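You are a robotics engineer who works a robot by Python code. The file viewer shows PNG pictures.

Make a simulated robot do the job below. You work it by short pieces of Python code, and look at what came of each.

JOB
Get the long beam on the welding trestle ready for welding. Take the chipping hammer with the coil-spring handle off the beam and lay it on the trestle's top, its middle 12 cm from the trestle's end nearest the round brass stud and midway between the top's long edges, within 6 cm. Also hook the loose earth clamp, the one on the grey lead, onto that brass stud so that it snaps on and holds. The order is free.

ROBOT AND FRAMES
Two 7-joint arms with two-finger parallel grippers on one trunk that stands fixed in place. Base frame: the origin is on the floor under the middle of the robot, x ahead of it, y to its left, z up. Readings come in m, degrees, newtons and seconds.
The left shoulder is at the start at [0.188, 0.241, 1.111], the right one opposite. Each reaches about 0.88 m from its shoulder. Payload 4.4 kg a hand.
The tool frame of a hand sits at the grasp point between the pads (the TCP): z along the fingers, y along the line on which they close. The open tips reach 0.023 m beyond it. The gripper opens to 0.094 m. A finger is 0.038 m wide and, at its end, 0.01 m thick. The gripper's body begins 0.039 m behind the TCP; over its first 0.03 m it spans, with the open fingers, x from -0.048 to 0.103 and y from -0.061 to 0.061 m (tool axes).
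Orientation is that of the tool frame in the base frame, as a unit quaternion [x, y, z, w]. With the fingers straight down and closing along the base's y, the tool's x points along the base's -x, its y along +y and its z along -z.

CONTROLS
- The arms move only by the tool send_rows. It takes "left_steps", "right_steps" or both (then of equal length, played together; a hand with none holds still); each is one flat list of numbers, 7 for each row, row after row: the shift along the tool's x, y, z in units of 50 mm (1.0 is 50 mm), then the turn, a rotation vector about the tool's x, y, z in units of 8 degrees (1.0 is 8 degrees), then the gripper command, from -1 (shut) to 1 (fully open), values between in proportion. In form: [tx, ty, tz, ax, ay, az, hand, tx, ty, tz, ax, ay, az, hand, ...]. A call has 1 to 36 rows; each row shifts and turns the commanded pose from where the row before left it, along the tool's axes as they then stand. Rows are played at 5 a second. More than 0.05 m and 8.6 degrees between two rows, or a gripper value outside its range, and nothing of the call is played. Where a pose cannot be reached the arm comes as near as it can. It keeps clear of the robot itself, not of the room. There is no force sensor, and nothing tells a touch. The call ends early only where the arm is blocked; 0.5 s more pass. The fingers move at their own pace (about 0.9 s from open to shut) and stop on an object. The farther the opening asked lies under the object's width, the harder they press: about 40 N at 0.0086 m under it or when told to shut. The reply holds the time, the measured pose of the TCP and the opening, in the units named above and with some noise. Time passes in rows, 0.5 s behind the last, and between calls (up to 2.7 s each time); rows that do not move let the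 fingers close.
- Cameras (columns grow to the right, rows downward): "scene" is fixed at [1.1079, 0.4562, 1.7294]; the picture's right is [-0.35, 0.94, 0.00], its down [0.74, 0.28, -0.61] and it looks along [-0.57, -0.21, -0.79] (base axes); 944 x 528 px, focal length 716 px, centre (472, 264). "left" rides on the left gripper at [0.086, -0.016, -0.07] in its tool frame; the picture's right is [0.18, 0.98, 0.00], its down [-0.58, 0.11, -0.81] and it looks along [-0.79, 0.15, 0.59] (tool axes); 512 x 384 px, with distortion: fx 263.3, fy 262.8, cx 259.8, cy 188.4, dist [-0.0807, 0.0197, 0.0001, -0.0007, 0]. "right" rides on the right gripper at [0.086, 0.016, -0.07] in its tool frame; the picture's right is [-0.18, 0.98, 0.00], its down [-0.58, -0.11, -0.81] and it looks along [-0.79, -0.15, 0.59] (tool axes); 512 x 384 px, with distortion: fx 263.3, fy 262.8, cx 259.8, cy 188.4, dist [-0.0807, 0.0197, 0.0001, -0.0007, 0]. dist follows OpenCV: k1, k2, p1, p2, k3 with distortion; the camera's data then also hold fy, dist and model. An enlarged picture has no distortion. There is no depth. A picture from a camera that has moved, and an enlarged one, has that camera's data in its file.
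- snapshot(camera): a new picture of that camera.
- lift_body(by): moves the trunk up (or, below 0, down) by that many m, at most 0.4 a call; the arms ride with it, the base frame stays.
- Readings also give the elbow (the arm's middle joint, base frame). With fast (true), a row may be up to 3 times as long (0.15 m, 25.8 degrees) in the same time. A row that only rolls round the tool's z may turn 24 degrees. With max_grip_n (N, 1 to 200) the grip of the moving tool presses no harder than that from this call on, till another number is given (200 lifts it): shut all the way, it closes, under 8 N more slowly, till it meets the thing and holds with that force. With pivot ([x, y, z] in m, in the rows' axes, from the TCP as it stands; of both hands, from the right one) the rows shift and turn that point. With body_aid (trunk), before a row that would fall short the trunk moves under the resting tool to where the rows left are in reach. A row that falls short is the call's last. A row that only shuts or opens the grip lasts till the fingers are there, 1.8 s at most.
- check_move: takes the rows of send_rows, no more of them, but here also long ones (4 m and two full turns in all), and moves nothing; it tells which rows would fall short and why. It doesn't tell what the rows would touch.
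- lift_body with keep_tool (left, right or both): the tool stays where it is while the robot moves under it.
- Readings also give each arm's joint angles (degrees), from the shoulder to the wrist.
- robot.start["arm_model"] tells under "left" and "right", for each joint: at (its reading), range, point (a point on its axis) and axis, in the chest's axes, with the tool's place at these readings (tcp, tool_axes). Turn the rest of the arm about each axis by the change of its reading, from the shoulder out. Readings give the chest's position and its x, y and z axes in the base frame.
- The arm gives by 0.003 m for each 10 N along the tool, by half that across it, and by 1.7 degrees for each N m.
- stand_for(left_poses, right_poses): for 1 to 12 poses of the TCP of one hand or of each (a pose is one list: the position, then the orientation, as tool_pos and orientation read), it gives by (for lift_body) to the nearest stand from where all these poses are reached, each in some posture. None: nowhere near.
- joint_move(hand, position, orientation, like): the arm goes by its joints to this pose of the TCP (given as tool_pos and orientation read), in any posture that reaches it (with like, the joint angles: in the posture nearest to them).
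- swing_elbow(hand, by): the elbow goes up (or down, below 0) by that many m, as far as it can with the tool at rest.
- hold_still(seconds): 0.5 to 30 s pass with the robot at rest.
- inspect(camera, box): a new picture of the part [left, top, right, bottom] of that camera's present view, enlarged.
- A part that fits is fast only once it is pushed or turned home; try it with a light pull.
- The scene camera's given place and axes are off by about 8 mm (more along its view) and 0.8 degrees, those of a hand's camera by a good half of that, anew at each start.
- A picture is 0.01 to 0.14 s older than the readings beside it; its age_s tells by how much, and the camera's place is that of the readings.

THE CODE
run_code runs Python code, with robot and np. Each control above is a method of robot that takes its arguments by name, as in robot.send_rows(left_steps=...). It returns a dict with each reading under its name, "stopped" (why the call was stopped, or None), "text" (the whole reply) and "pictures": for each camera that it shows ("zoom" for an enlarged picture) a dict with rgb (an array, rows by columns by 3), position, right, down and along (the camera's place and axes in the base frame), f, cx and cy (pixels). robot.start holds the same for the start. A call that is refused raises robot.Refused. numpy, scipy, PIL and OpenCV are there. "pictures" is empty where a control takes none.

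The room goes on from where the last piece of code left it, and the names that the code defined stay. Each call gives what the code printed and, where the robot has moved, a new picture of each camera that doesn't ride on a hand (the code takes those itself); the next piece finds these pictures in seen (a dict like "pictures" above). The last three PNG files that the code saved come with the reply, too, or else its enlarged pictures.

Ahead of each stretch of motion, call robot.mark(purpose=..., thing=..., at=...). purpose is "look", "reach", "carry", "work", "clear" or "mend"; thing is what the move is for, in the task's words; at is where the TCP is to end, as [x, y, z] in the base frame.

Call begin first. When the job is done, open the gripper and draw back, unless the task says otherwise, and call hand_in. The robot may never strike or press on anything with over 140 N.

Request:
begin()

```text
The code runs in /workdir/runs/start0.
clock: 0.0
left_tool_pos: [0.4254, 0.3954, 1.1739]
left_orientation: [0.0, 1.0, 0.0, 0.0]
left_gripper_width: 0.0943
left_joint angles: [69.0, 145.8, -31.0, 130.1, 137.2, -80.7, 20.9]
left_elbow: [0.0977, 0.4995, 1.3699]
right_tool_pos: [0.4587, -0.0027, 1.1805]
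right_orientation: [0.0, 1.0, 0.0, 0.0]
right_gripper_width: 0.0939
right_joint angles: [121.5, 42.8, -46.8, 120.7, -64.1, 110.2, -67.9]
right_elbow: [0.5525, -0.3112, 1.2085]
trunk travel left (down, up): [-0.125, 0.263]
chest position: [0.1455, 0.0001, 1.1169]
chest axes: [[0.8958, 0.0003, -0.4445], [-0.0004, 1.0, 0.0], [0.4445, 0.0002, 0.8958]]
at 0 s; pictures: scene
```

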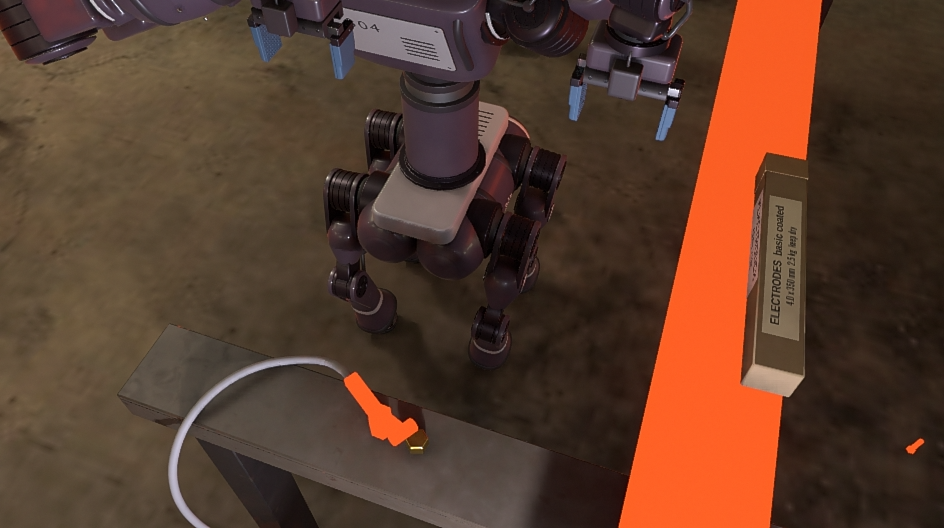

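```python
from PIL import Image
import cv2
print(robot.start.keys())
print(robot.start['text'])
print(robot.start['arm_model'])
for c in ['scene','left','right']:
    r=robot.snapshot(camera=c)
    p=r['pictures'][c]
    print(c,{k:v for k,v in p.items() if k!='rgb'})
    im=Image.fromarray(p['rgb'])
    if c!='scene': im=im.resize((1024,768),Image.LANCZOS)
    im.save(f'{c}.png')
```

```text
dict_keys(['stopped', 'text', 'clock', 'left_tool_pos', 'left_orientation', 'left_gripper_width', 'left_joint angles', 'left_elbow', 'right_tool_pos', 'right_orientation', 'right_gripper_width', 'right_joint angles', 'right_elbow', 'trunk travel left (down, up)', 'chest position', 'chest axes', 'pictures', 'arm_model'])
clock: 0.0
left_tool_pos: [0.4254, 0.3954, 1.1739]
left_orientation: [0.0, 1.0, 0.0, 0.0]
left_gripper_width: 0.0943
left_joint angles: [69.0, 145.8, -31.0, 130.1, 137.2, -80.7, 20.9]
left_elbow: [0.0977, 0.4995, 1.3699]
right_tool_pos: [0.4587, -0.0027, 1.1805]
right_orientation: [0.0, 1.0, 0.0, 0.0]
right_gripper_width: 0.0939
right_joint angles: [121.5, 42.8, -46.8, 120.7, -64.1, 110.2, -67.9]
right_elbow: [0.5525, -0.3112, 1.2085]
trunk travel left (down, up): [-0.125, 0.263]
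chest position: [0.1455, 0.0001, 1.1169]
chest axes: [[0.8958, 0.0003, -0.4445], [-0.0004, 1.0, 0.0], [0.4445, 0.0002, 0.8958]]
{'left': {'at': [69.04, 145.82, -30.98, 130.12, 137.17, -80.75, 20.92], 'range': [[-66.0, 170.0], [-23.0, 147.0], [-147.0, 147.0], [2.0, 144.0], [-164.0, 164.0], [-115.0, 115.0], [-172.0, 172.0]], 'point': [[0.02, 0.1708, 0.0], [0.0404, 0.2406, 0.0134], [-0.0251, 0.317, 0.0633], [-0.1562, 0.4989, 0.2026], [-0.0572, 0.4788, 0.2576], [0.1537, 0.396, 0.3201], [0.1782, 0.3961, 0.2708]], 'axis': [[0.0, -0.9553, -0.2955], [0.3578, -0.276, 0.8921], [0.5829, -0.6803, -0.4442], [0.4412, 0.7242, -0.53], [-0.8974, 0.3521, -0.266], [-0.3195, -0.9342, -0.1587], [-0.4447, -0.0001, 0.8957]], 'slides': [False, False, False, False, False, False, False], 'tcp': [0.2258, 0.3961, 0.175], 'tool_axes': [[-0.8957, -0.0005, -0.4447], [-0.0004, 1.0, -0.0001], [0.4447, 0.0001, -0.8957]]}, 'right': {'at': [121.53, 42.78, -46.82, 120.72, -64.09, 110.16, -67.91], 'range': [[-66.0, 170.0], [-23.0, 147.0], [-147.0, 147.0], [2.0, 144.0], [-164.0, 164.0], [-115.0, 115.0], [-172.0, 172.0]], 'point': [[0.02, -0.1708, 0.0], [0.0386, -0.2349, 0.0318], [0.125, -0.2656, 0.0967], [0.3236, -0.3103, 0.2647], [0.2912, -0.2078, 0.3057], [0.1809, -0.0034, 0.3414], [0.2053, -0.0034, 0.2921]], 'axis': [[0.0, -0.9553, 0.2955], [0.5229, -0.2519, -0.8143], [0.7688, -0.2732, 0.5782], [-0.6332, -0.4516, 0.6286], [-0.4696, 0.8698, 0.1518], [-0.8301, -0.3764, -0.4114], [0.4441, -0.0001, -0.896]], 'slides': [False, False, False, False, False, False, False], 'tcp': [0.2528, -0.0034, 0.1962], 'tool_axes': [[-0.896, -0.0002, -0.4441], [-0.0002, 1.0, -0.0002], [0.4441, -0.0001, -0.896]]}}
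scene {'position': array([1.1079, 0.4562, 1.7294]), 'right': array([-0.3491,  0.9371,  0.    ]), 'down': array([ 0.74  ,  0.2757, -0.6135]), 'along': array([-0.5749, -0.2142, -0.7897]), 'f': 716.0, 'cx': 472.0, 'cy': 264.0, 'age_s': 0.061}
left {'position': array([0.3399, 0.3791, 1.2434]), 'right': array([-1.846e-01,  9.829e-01,  5.000e-04]), 'down': array([0.5822, 0.1089, 0.8058]), 'along': array([ 0.7919,  0.1491, -0.5923]), 'f': 263.3, 'cx': 259.8, 'cy': 188.4, 'fy': 262.8, 'dist': array([-0.0807,  0.0197,  0.0001, -0.0007,  0.    ]), 'model': 'radial', 'age_s': 0.027}
right {'position': array([0.373 , 0.0137, 1.2522]), 'right': array([ 0.1843,  0.9828, -0.001 ]), 'down': array([ 0.5817, -0.1083,  0.8062]), 'along': array([ 0.7923, -0.1491, -0.5917]), 'f': 263.3, 'cx': 259.8, 'cy': 188.4, 'fy': 262.8, 'dist': array([-0.0807,  0.0197,  0.0001, -0.0007,  0.    ]), 'model': 'radial', 'age_s': 0.036}
at 0 s; pictures: scene.png, left.png, right.png
```

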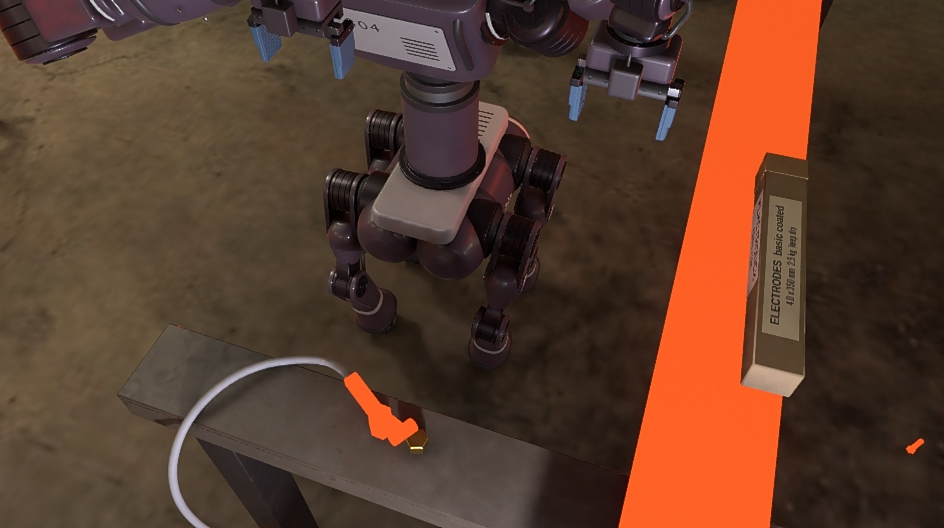

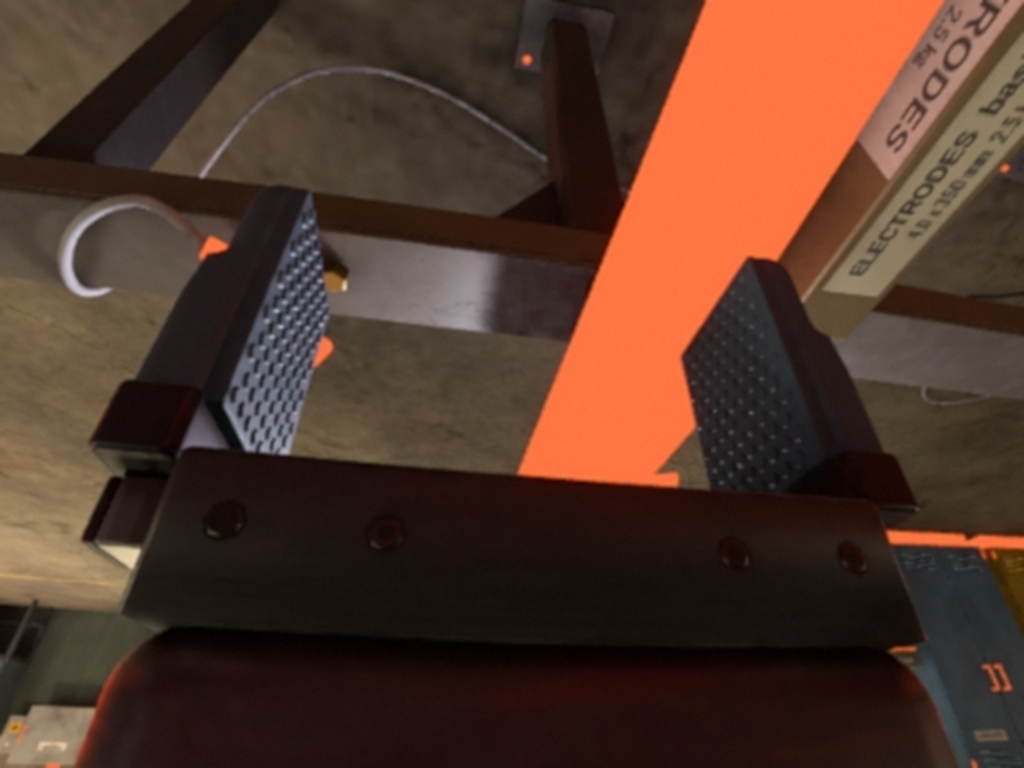

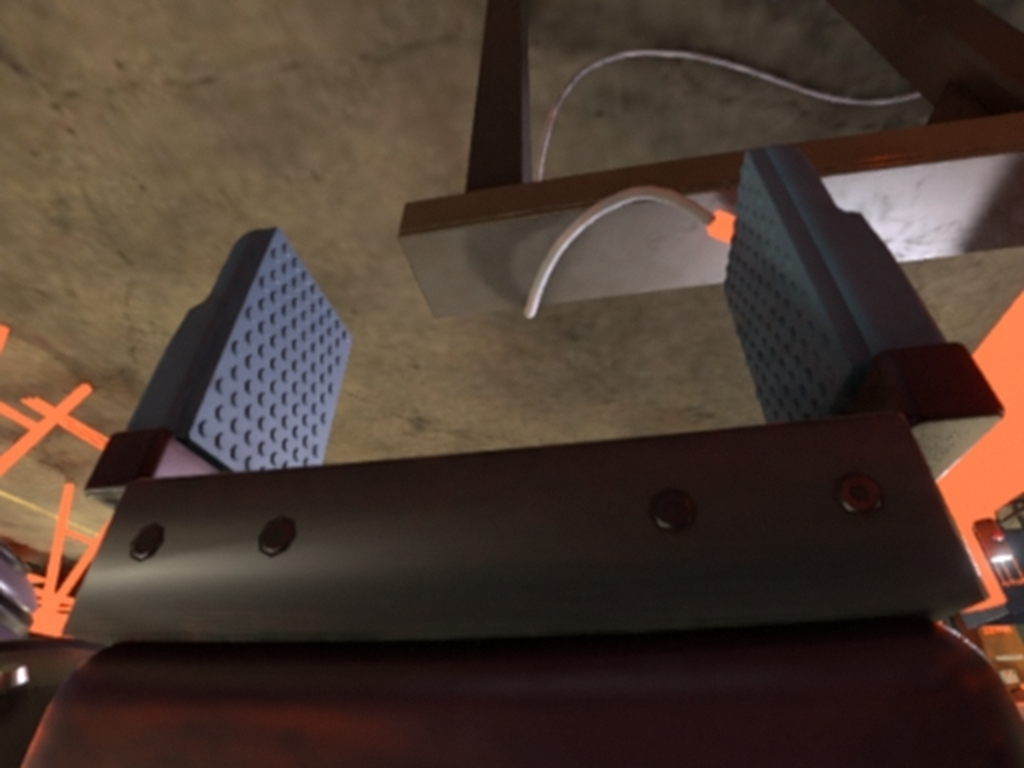

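```python
def zoom(cam,box,name,scale=None):
    r=robot.inspect(camera=cam,box=box)
    p=r['pictures']['zoom']
    Image.fromarray(p['rgb']).save(name)
    print(name,p['rgb'].shape,{k:v for k,v in p.items() if k!='rgb'})
    return p
z1=zoom('scene',[320,350,470,470],'z1.png')
z2=zoom('scene',[660,0,944,250],'z2.png')
z3=zoom('scene',[600,250,944,528],'z3.png')
```

```text
z1.png (528, 944, 3) {'position': array([1.1079, 0.4562, 1.7294]), 'right': array([-0.3491,  0.9371,  0.    ]), 'down': array([ 0.74  ,  0.2757, -0.6135]), 'along': array([-0.5749, -0.2142, -0.7897]), 'f': 3150.4, 'cx': 810.8, 'cy': -378.4, 'age_s': 0.061}
z2.png (528, 944, 3) {'position': array([1.1079, 0.4562, 1.7294]), 'right': array([-0.3491,  0.9371,  0.    ]), 'down': array([ 0.74  ,  0.2757, -0.6135]), 'along': array([-0.5749, -0.2142, -0.7897]), 'f': 1512.2, 'cx': -52.9, 'cy': 557.6, 'age_s': 0.061}
z3.png (528, 944, 3) {'position': array([1.1079, 0.4562, 1.7294]), 'right': array([-0.3491,  0.9371,  0.    ]), 'down': array([ 0.74  ,  0.2757, -0.6135]), 'along': array([-0.5749, -0.2142, -0.7897]), 'f': 1359.9, 'cx': 47.5, 'cy': 26.6, 'age_s': 0.061}
at 0 s; pictures: z1.png, z2.png, z3.png
```

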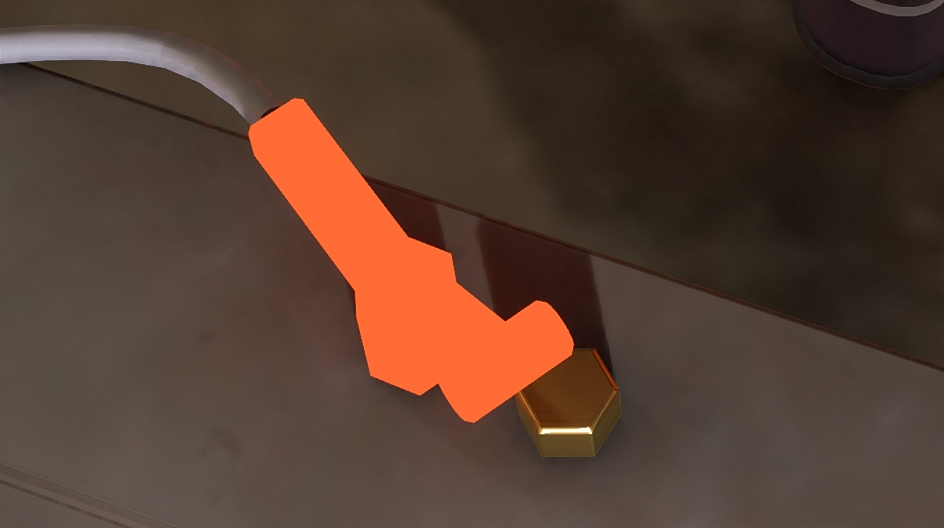

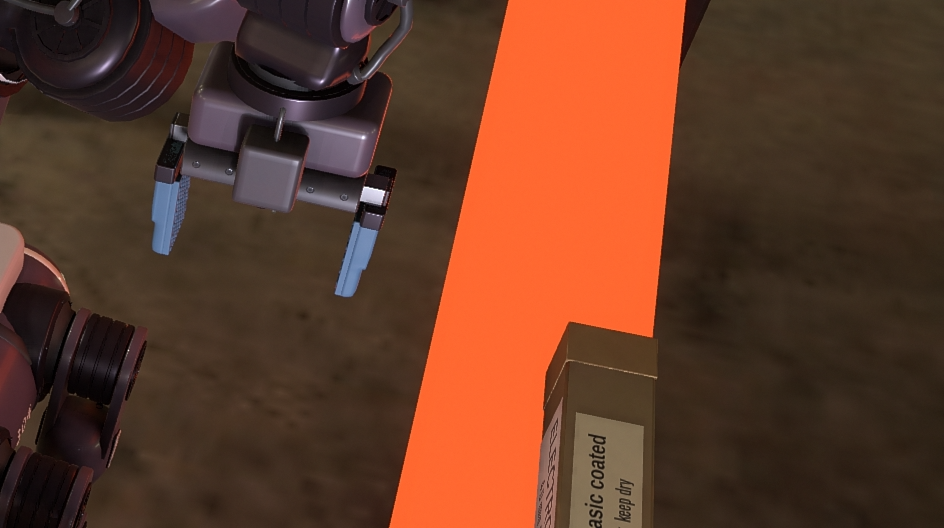

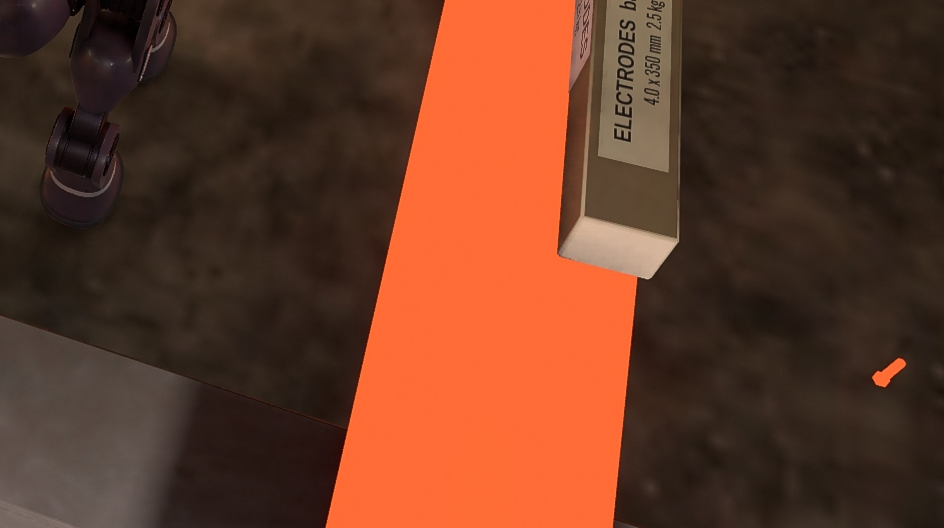

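```python
def stretch(rgb,name,blur=1.0,k=12):
    a=rgb.astype(np.float32)
    m=(a[...,0]>235)&(a[...,1]<140)&(a[...,2]<90)
    med=np.median(a[m],axis=0); print(name,med,a[m].std(0))
    b=cv2.GaussianBlur(a,(0,0),blur)
    o=np.clip((b-med)*k+128,0,255).astype(np.uint8)
    Image.fromarray(o).save(name)
S=robot.snapshot(camera='scene')['pictures']['scene']
stretch(S['rgb'],'s1.png')
stretch(z2['rgb'],'s2.png')
stretch(z1['rgb'],'s3.png')
```

```text
s1.png [254.  95.  37.] [2.767221  2.3875055 2.623053 ]
s2.png [255. 104.  49.] [1.282677  1.3841156 1.9446286]
s3.png [255. 107.  54.] [1.5042399 1.8558809 2.7816436]
at 0 s; pictures: s1.png, s2.png, s3.png
```

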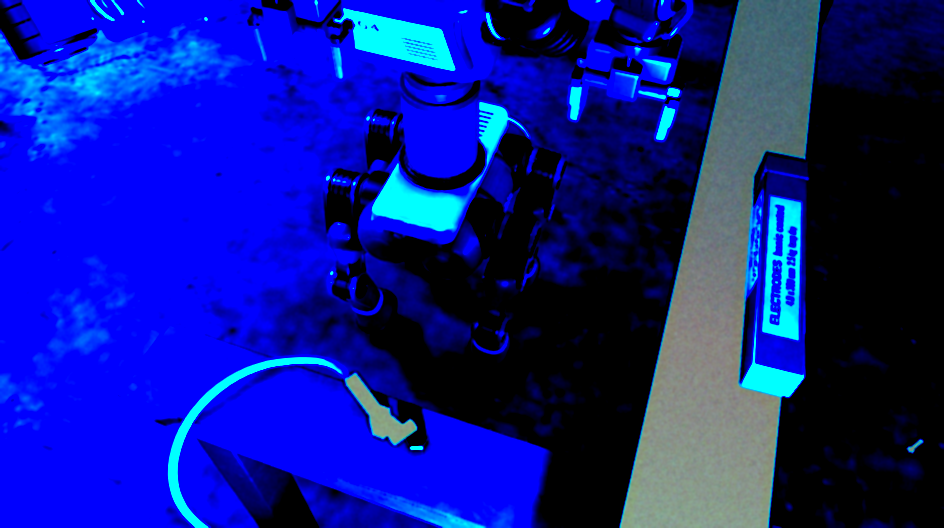

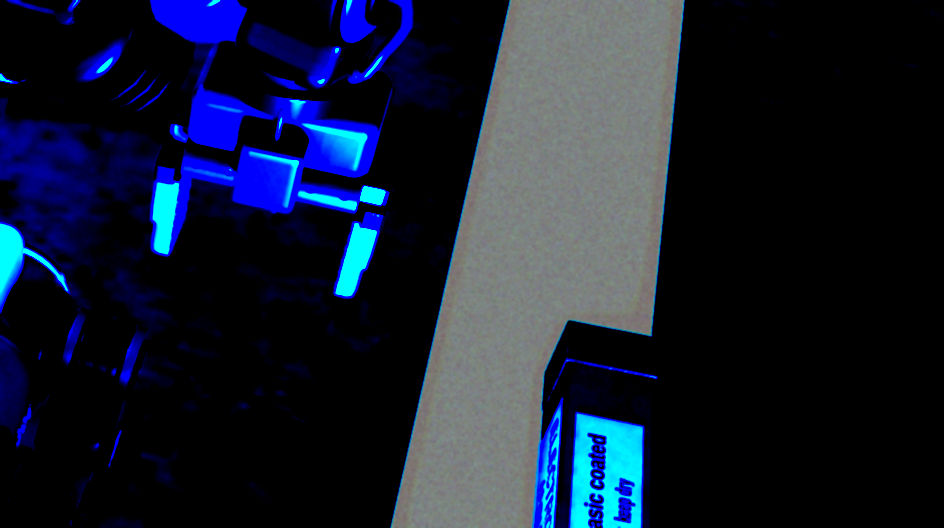

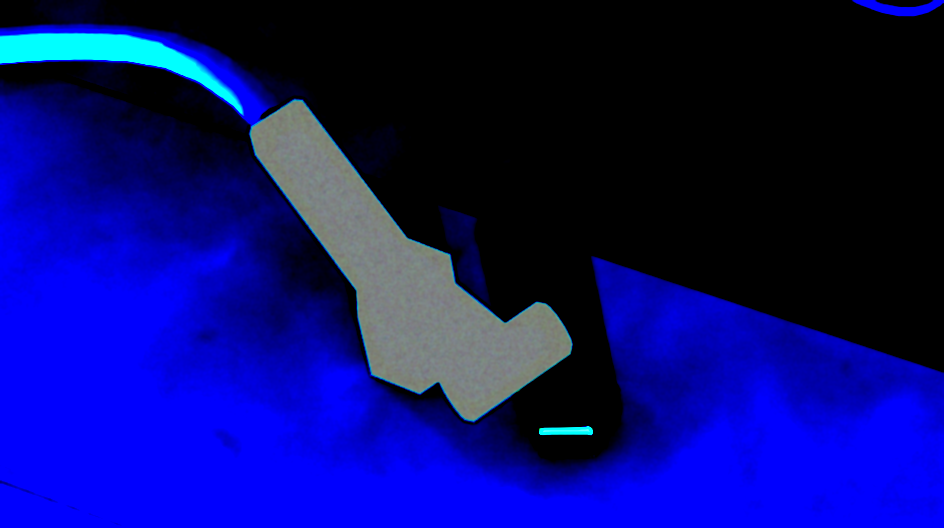

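```python
def zoomu(cam,box,name):
    r=robot.inspect(camera=cam,box=box)
    p=r['pictures']['zoom']
    im=Image.fromarray(p['rgb']); print(name,im.size,{k:v for k,v in p.items() if k!='rgb'})
    im=im.resize((im.size[0]*2,im.size[1]*2),Image.LANCZOS)
    im.save(name)
    return p
l1=zoomu('left',[0,40,220,205],'z1.png')
l2=zoomu('left',[340,60,512,240],'z2.png')
r1=zoomu('right',[190,10,430,190],'z3.png')
```

```text
z1.png (512, 384) {'position': array([0.3399, 0.3791, 1.2434]), 'right': array([-1.846e-01,  9.829e-01,  5.000e-04]), 'down': array([0.5822, 0.1089, 0.8058]), 'along': array([ 0.7919,  0.1491, -0.5923]), 'f': 559.6, 'cx': 596.6, 'cy': 344.1, 'age_s': 0.027}
z2.png (512, 384) {'position': array([0.3399, 0.3791, 1.2434]), 'right': array([-1.846e-01,  9.829e-01,  5.000e-04]), 'down': array([0.5822, 0.1089, 0.8058]), 'along': array([ 0.7919,  0.1491, -0.5923]), 'f': 520.1, 'cx': -53.1, 'cy': 274.6, 'age_s': 0.027}
z3.png (512, 384) {'position': array([0.373 , 0.0137, 1.2522]), 'right': array([ 0.1843,  0.9828, -0.001 ]), 'down': array([ 0.5817, -0.1083,  0.8062]), 'along': array([ 0.7923, -0.1491, -0.5917]), 'f': 525.8, 'cx': 146.9, 'cy': 380.7, 'age_s': 0.036}
at 0 s; pictures: z1.png, z2.png, z3.png
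```

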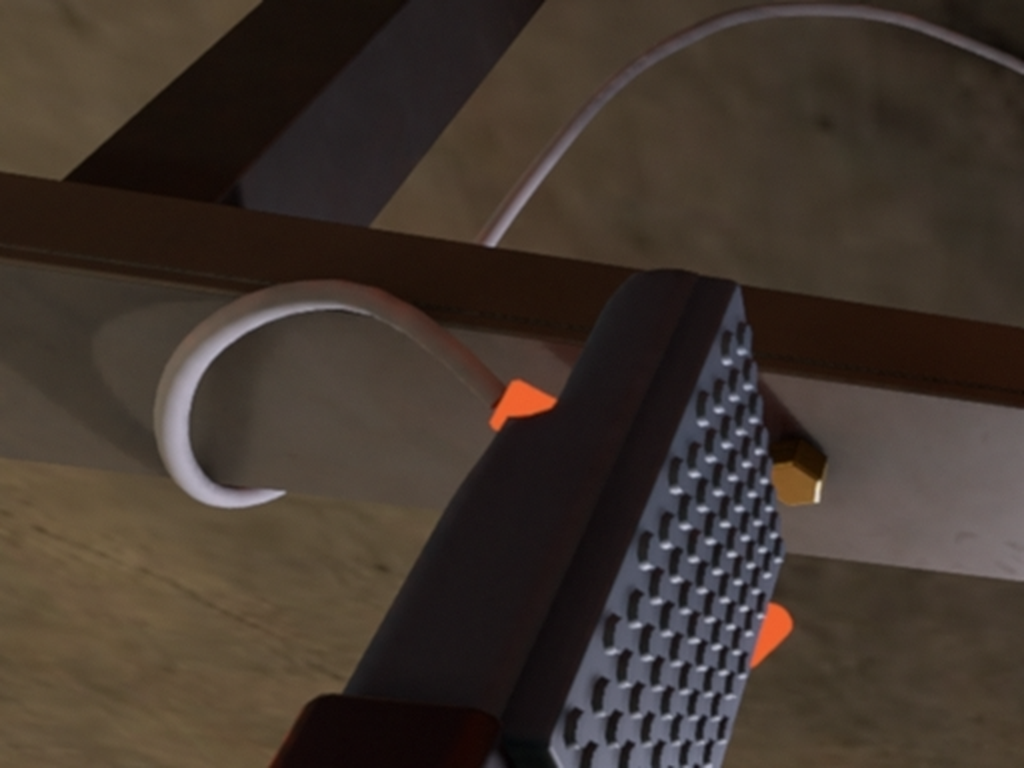

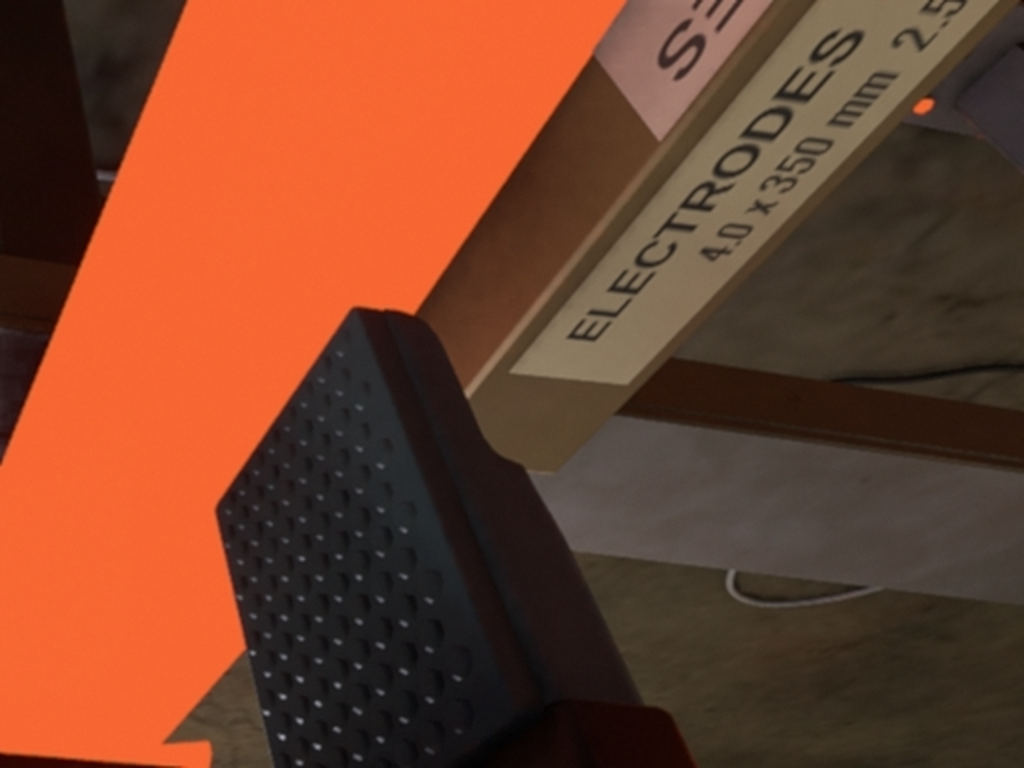

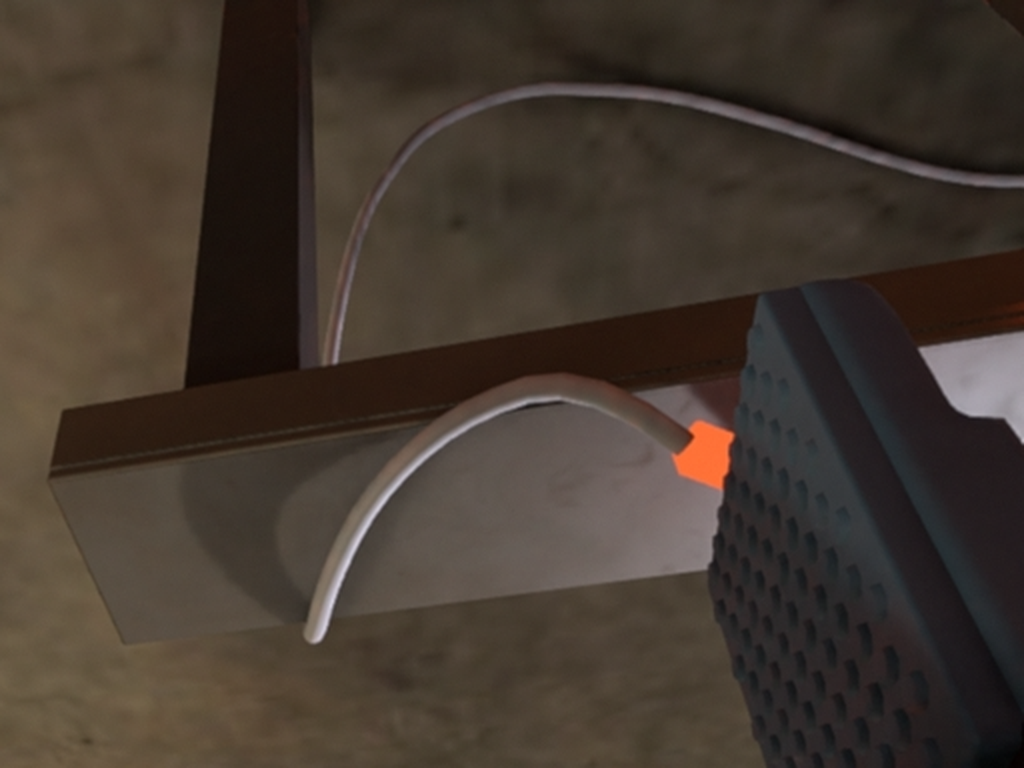

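```python
from scipy.spatial.transform import Rotation as Rot
np.set_printoptions(precision=4,suppress=True)
def ray(p,u,v):
    if 'dist' in p and p.get('dist') is not None:
        K=np.array([[p['f'],0,p['cx']],[0,p.get('fy',p['f']),p['cy']],[0,0,1]])
        x,y=cv2.undistortPoints(np.array([[[u,v]]],float),K,np.array(p['dist']))[0,0]
    else:
        x=(u-p['cx'])/p['f'];y=(v-p['cy'])/p['f']
    d=x*np.array(p['right'])+y*np.array(p['down'])+np.array(p['along'])
    return np.array(p['position']),d/np.linalg.norm(d)
def tri(*obs):
    A=np.zeros((3,3));b=np.zeros(3);rs=[ray(*o) for o in obs]
    for o,d in rs:
        M=np.eye(3)-np.outer(d,d);A+=M;b+=M@o
    X=np.linalg.solve(A,b)
    return X,[round(float(np.linalg.norm(np.cross(X-o,d))),4) for o,d in rs]
def onz(p,u,v,z):
    o,d=ray(p,u,v);return o+d*(z-o[2])/d[2]
def proj(p,X):
    X=np.atleast_2d(X)-p['position']
    x=X@p['right']/(X@p['along']);y=X@p['down']/(X@p['along'])
    if 'dist' in p:
        k1,k2,p1,p2,k3=p['dist'];r2=x*x+y*y;s=1+k1*r2+k2*r2*r2
        x,y=x*s+2*p1*x*y+p2*(r2+2*x*x),y*s+p1*(r2+2*y*y)+2*p2*x*y
    return np.stack([x*p['f']+p['cx'],y*p.get('fy',p['f'])+p['cy']],1)
L0=robot.snapshot(camera='left')['pictures']['left'];R0=robot.snapshot(camera='right')['pictures']['right']
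print('corner near',tri((S,170,324),(r1,25.5,237.5)))
print('corner far',tri((S,118,395),(r1,63,322)))
print('hex',tri((z1,567,390),(l1,398.5,241.5)))
print('lead',tri((z1,268,115),(l1,248.5,202.5),(r1,342.5,223.5)))
print('T end',tri((z1,557,322),(l1,391,307)))
print('T end',tri((z1,455,402),(l1,391,307)))
print('box corner',tri((S,803,377),(L0,421,168)))
```

```text
corner near (array([ 0.7046, -0.1845,  0.8014]), [0.0053, 0.0053])
corner far (array([ 0.8341, -0.183 ,  0.8043]), [0.0034, 0.0034])
hex (array([0.7578, 0.2521, 0.8323]), [0.0053, 0.0053])
lead (array([0.7118, 0.1328, 0.8491]), [0.0067, 0.0054, 0.0054])
T end (array([0.7693, 0.259 , 0.9069]), [0.0055, 0.0055])
T end (array([0.7952, 0.2448, 0.8883]), [0.013, 0.013])
box corner (array([0.5871, 0.6774, 0.9851]), [0.0009, 0.0009])
at 0 s; pictures: none, as the robot has not moved
```

```python
for uv in [(738,0),(680,260),(620,527)]: print('S left',onz(S,*uv,0.802))
for uv in [(353,0),(310,110),(260,236)]: print('L left',onz(L0,*uv,0.802))
for z in (0.90,0.92,0.94):
  for uv in [(821,0),(808,150),(770,527)]: print('S right',z,onz(S,*uv,z))
  for uv in [(347,214),(329,235),(339,237),(339,243)]: print('L right',z,onz(L0,*uv,z))
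for uv in [(741,381),(789,397)]: print('box bottom',onz(S,*uv,0.93))
for uv in [(754,364),(803,377),(767,152),(807,160)]: print('box top',onz(S,*uv,0.985))
l3=zoomu('left',[250,170,400,270],'z1.png')
l4=zoomu('left',[300,0,512,140],'z2.png')
r2=zoomu('right',[420,100,512,330],'z3.png')
```

```text
S left [-0.5008  0.5093  0.802 ]
S left [0.3053 0.5228 0.802 ]
S left [0.7651 0.53   0.802 ]
L left [0.4448 0.5385 0.802 ]
L left [0.6469 0.5407 0.802 ]
L left [1.2282 0.547  0.802 ]
S right 0.9 [-0.3904  0.6636  0.9   ]
S right 0.9 [0.0813 0.6739 0.9   ]
S right 0.9 [0.7415 0.6826 0.9   ]
L right 0.9 [0.8671 0.7063 0.9   ]
L right 0.9 [0.9891 0.708  0.9   ]
L right 0.9 [0.9967 0.7433 0.9   ]
L right 0.9 [1.0367 0.7616 0.9   ]
S right 0.92 [-0.3542  0.6586  0.92  ]
S right 0.92 [0.1061 0.6687 0.92  ]
S right 0.92 [0.7504 0.6772 0.92  ]
L right 0.92 [0.8364 0.6873 0.92  ]
L right 0.92 [0.9513 0.6888 0.92  ]
L right 0.92 [0.9584 0.7221 0.92  ]
L right 0.92 [0.9961 0.7393 0.92  ]
S right 0.94 [-0.3181  0.6536  0.94  ]
S right 0.94 [0.1308 0.6634 0.94  ]
S right 0.94 [0.7592 0.6717 0.94  ]
L right 0.94 [0.8057 0.6682 0.94  ]
L right 0.94 [0.9135 0.6697 0.94  ]
L right 0.94 [0.9202 0.7008 0.94  ]
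L right 0.94 [0.9555 0.717  0.94  ]
box bottom [0.5823 0.6205 0.93  ]
box bottom [0.5842 0.679  0.93  ]
box top [0.59   0.6207 0.985 ]
box top [0.5877 0.6766 0.985 ]
box top [0.2125 0.5944 0.985 ]
box top [0.2093 0.6519 0.985 ]
z1.png (512, 384) {'position': array([0.3399, 0.3791, 1.2434]), 'right': array([-0.1846,  0.9829,  0.0005]), 'down': array([0.5822, 0.1089, 0.8058]), 'along': array([ 0.7919,  0.1491, -0.5923]), 'f': 872.8, 'cx': 32.5, 'cy': 83.4, 'age_s': 0.027}
z2.png (512, 384) {'position': array([0.3399, 0.3791, 1.2434]), 'right': array([-0.1846,  0.9829,  0.0005]), 'down': array([0.5822, 0.1089, 0.8058]), 'along': array([ 0.7919,  0.1491, -0.5923]), 'f': 574.6, 'cx': -88.3, 'cy': 468.0, 'age_s': 0.027}
z3.png (512, 384) {'position': array([0.373 , 0.0137, 1.2522]), 'right': array([ 0.1843,  0.9828, -0.001 ]), 'down': array([ 0.5817, -0.1083,  0.8062]), 'along': array([ 0.7923, -0.1491, -0.5917]), 'f': 406.3, 'cx': 70.5, 'cy': 146.9, 'age_s': 0.036}
at 0 s; pictures: z1.png, z2.png, z3.png
```

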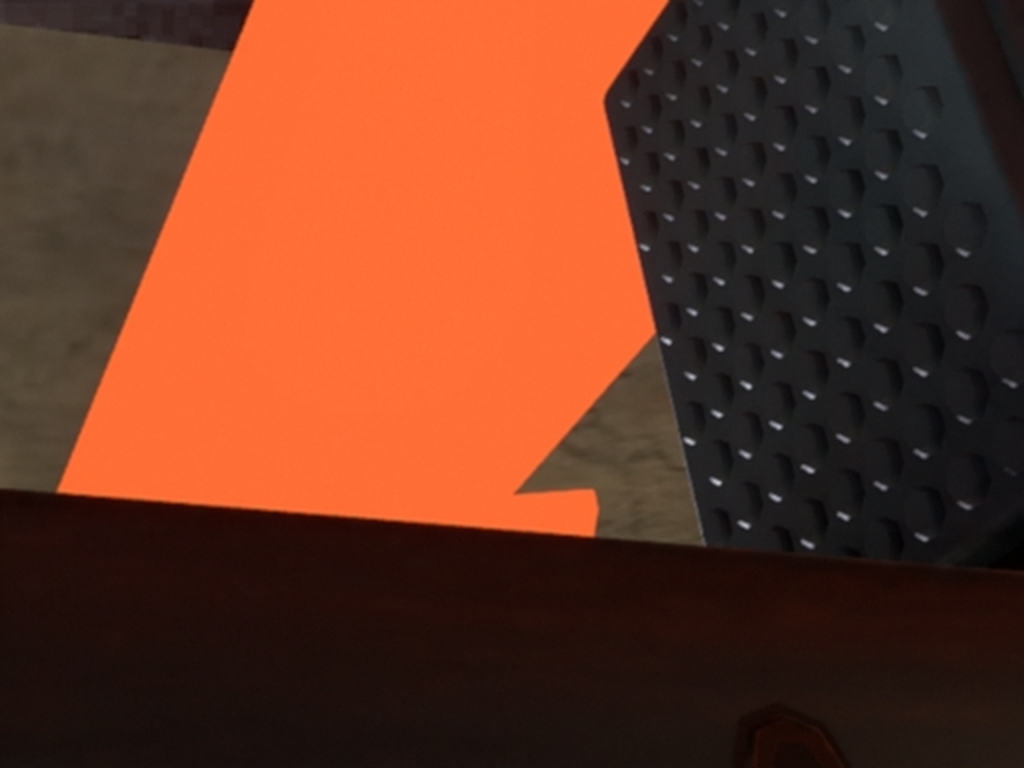

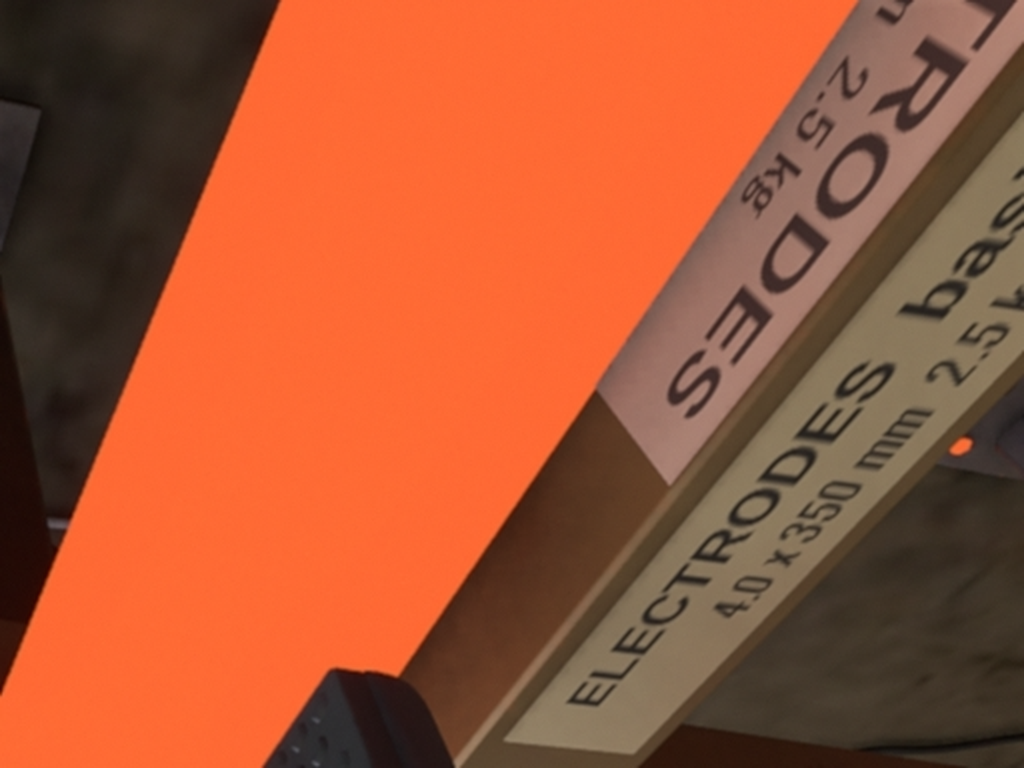

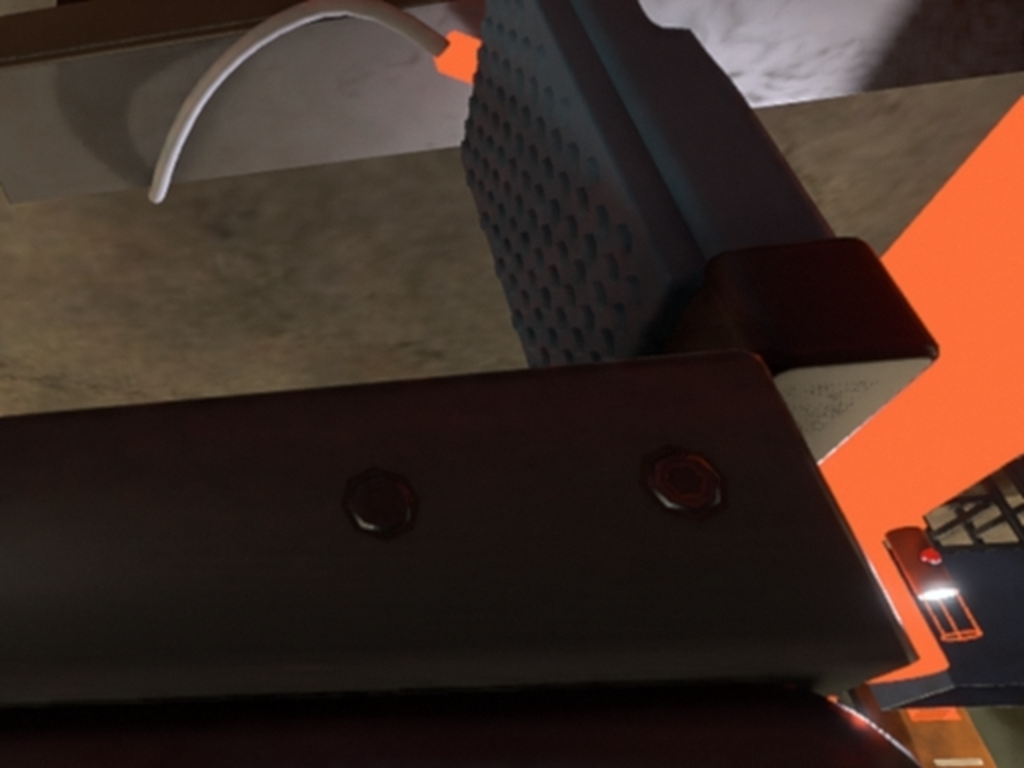

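```python
def gam(name,g=0.6):
    a=np.array(Image.open(name)).astype(float)/255
    Image.fromarray((a**g*255).astype(np.uint8)).save(name)
z4=zoom('scene',[365,405,455,465],'z1.png');gam('z1.png')
l5=zoomu('left',[145,115,205,190],'z2.png');gam('z2.png')
z5=zoom('scene',[90,300,660,528],'z3.png');gam('z3.png')
```

```text
z1.png (528, 944, 3) {'position': array([1.1079, 0.4562, 1.7294]), 'right': array([-0.3491,  0.9371,  0.    ]), 'down': array([ 0.74  ,  0.2757, -0.6135]), 'along': array([-0.5749, -0.2142, -0.7897]), 'f': 6300.7, 'cx': 1017.6, 'cy': -1240.8, 'age_s': 0.061}
z2.png (512, 384) {'position': array([0.3399, 0.3791, 1.2434]), 'right': array([-0.1846,  0.9829,  0.0005]), 'down': array([0.5822, 0.1089, 0.8058]), 'along': array([ 0.7919,  0.1491, -0.5923]), 'f': 1318.3, 'cx': 686.9, 'cy': 375.8, 'age_s': 0.027}
z3.png (528, 944, 3) {'position': array([1.1079, 0.4562, 1.7294]), 'right': array([-0.3491,  0.9371,  0.    ]), 'down': array([ 0.74  ,  0.2757, -0.6135]), 'along': array([-0.5749, -0.2142, -0.7897]), 'f': 1185.8, 'cx': 632.6, 'cy': 90.8, 'age_s': 0.061}
at 0 s; pictures: z1.png, z2.png, z3.png
```

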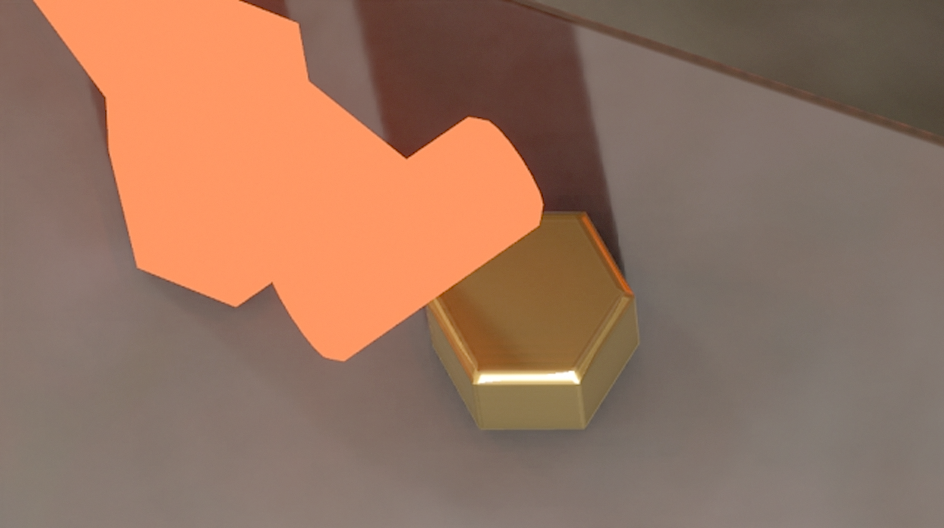

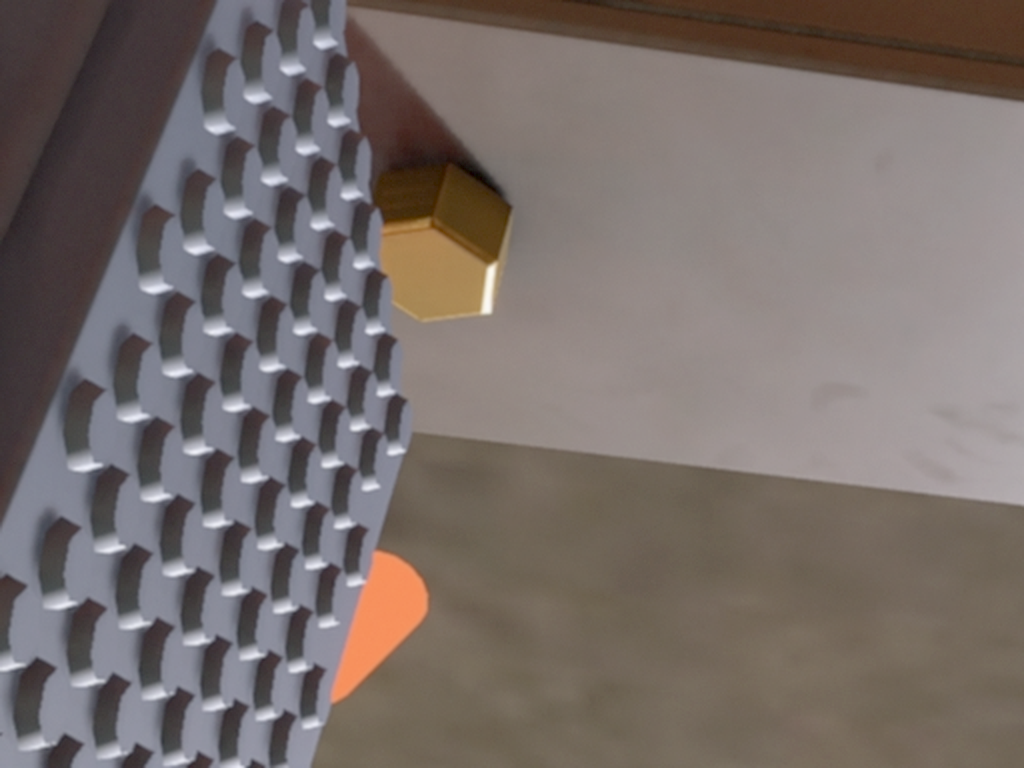

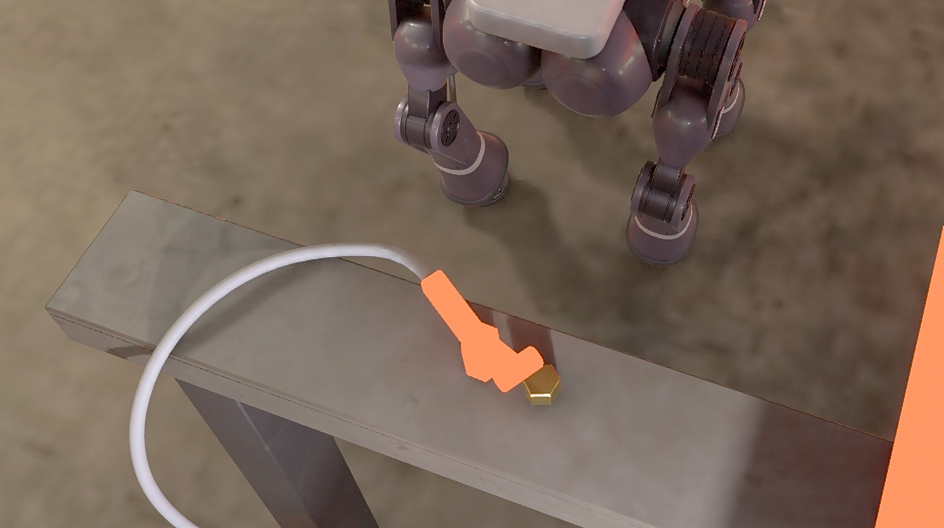

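```python
print('lamp base',onz(r2,903/2,535/2,0.94))
for uv in [(1023,98),(885,258),(1023,452),(925,515),(947,668),(870,685)]:
    print(uv,onz(r2,uv[0]/2,uv[1]/2,0.94),onz(r2,uv[0]/2,uv[1]/2,0.802))
for uv in [(514,493),(594,490),(598,535)]:
    print(uv,onz(l3,uv[0]/2,uv[1]/2,0.94),onz(l3,uv[0]/2,uv[1]/2,0.96))
qd=[0,1,0,0]
for p in ([0.8,0.6,0.96],[0.9,0.6,0.96],[0.7,0.6,0.96],[0.77,-0.06,0.83],[0.77,0.2,0.85],[0.1,0.6,0.96]):
    try: print(p,robot.stand_for(left_poses=[p+qd])['text'])
    except Exception as e: print(p,e)
for p in ([0.77,-0.06,0.83],[0.77,0.2,0.85],[0.77,0.3,0.85]):
    try: print('R',p,robot.stand_for(right_poses=[p+qd])['text'])
    except Exception as e: print(p,e)
```

```text
lamp base [1.3783 0.6679 0.94  ]
(1023, 98) [0.711  0.3881 0.94  ] [0.8605 0.5535 0.802 ]
(885, 258) [0.8379 0.3892 0.94  ] [1.0434 0.5552 0.802 ]
(1023, 452) [1.165  0.6559 0.94  ] [1.515  0.9398 0.802 ]
(925, 515) [1.317  0.6575 0.94  ] [1.7343 0.9421 0.802 ]
(947, 668) [2.1254 1.1075 0.94  ] [2.9   1.591 0.802]
(870, 685) [2.2627 1.0526 0.94  ] [3.098  1.5119 0.802 ]
(514, 493) [0.9261 0.6692 0.94  ] [0.8875 0.6501 0.96  ]
(594, 490) [0.9178 0.6991 0.94  ] [0.8797 0.678  0.96  ]
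(598, 535) [0.9567 0.7184 0.94  ] [0.9161 0.6961 0.96  ]
[0.8, 0.6, 0.96] by: -0.1
[0.9, 0.6, 0.96] by: None
[0.7, 0.6, 0.96] by: -0.1
[0.77, -0.06, 0.83] by: -0.1
[0.77, 0.2, 0.85] by: -0.1
[0.1, 0.6, 0.96] by: 0.0
R [0.77, -0.06, 0.83] by: -0.1
R [0.77, 0.2, 0.85] by: -0.1
R [0.77, 0.3, 0.85] by: None
at 0 s; pictures: scene
```

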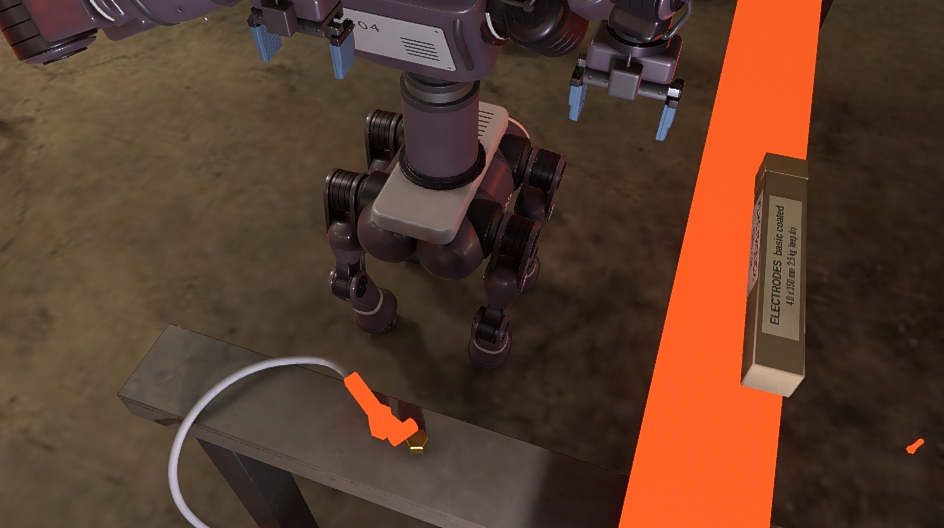

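```python
robot.mark(purpose='reach',thing='earth clamp',at=[0.459,-0.003,1.08])
r=robot.lift_body(by=-0.1); print(r['text'])
def snap(cam,name=None,rot=True,g=0.75):
    p=robot.snapshot(camera=cam)['pictures'][cam]
    if name:
        a=(p['rgb']/255.)**g*255
        im=Image.fromarray(a.astype(np.uint8))
        if cam!='scene': im=im.resize((1024,768),Image.LANCZOS)
        im.save(name)
    return p
L1=snap('left','left.png');R1=snap('right','right.png')
```

```text
clock: 1.6
left_tool_pos: [0.423, 0.3964, 1.0948]
left_orientation: [0.0, 1.0, -0.002, 0.005]
left_gripper_width: 0.0943
left_joint angles: [113.7, 147.0, -42.6, 136.9, 134.3, -96.6, 29.4]
left_elbow: [0.1154, 0.5473, 1.1918]
right_tool_pos: [0.4924, -0.0045, 1.061]
right_orientation: [0.0, 0.998, 0.0, -0.068]
right_gripper_width: 0.0939
right_joint angles: [130.5, 42.0, -44.8, 124.3, -61.2, 111.2, -60.5]
right_elbow: [0.6277, -0.2897, 1.0623]
right hand out of reach, approached as far as the arm can: row 1 (row 1: the arm would meet the robot's body; short by 0.019 m and 0.0 degrees)
trunk travel left (down, up): [-0.044, 0.345]
chest position: [0.2057, 0.0007, 1.0348]
chest axes: [[0.7347, 0.0001, -0.6784], [-0.0001, 1.0, 0.0], [0.6784, 0.0, 0.7347]]
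the right hand was carried 0.032 m aside
at 2 s; pictures: scene, left.png, right.png
```

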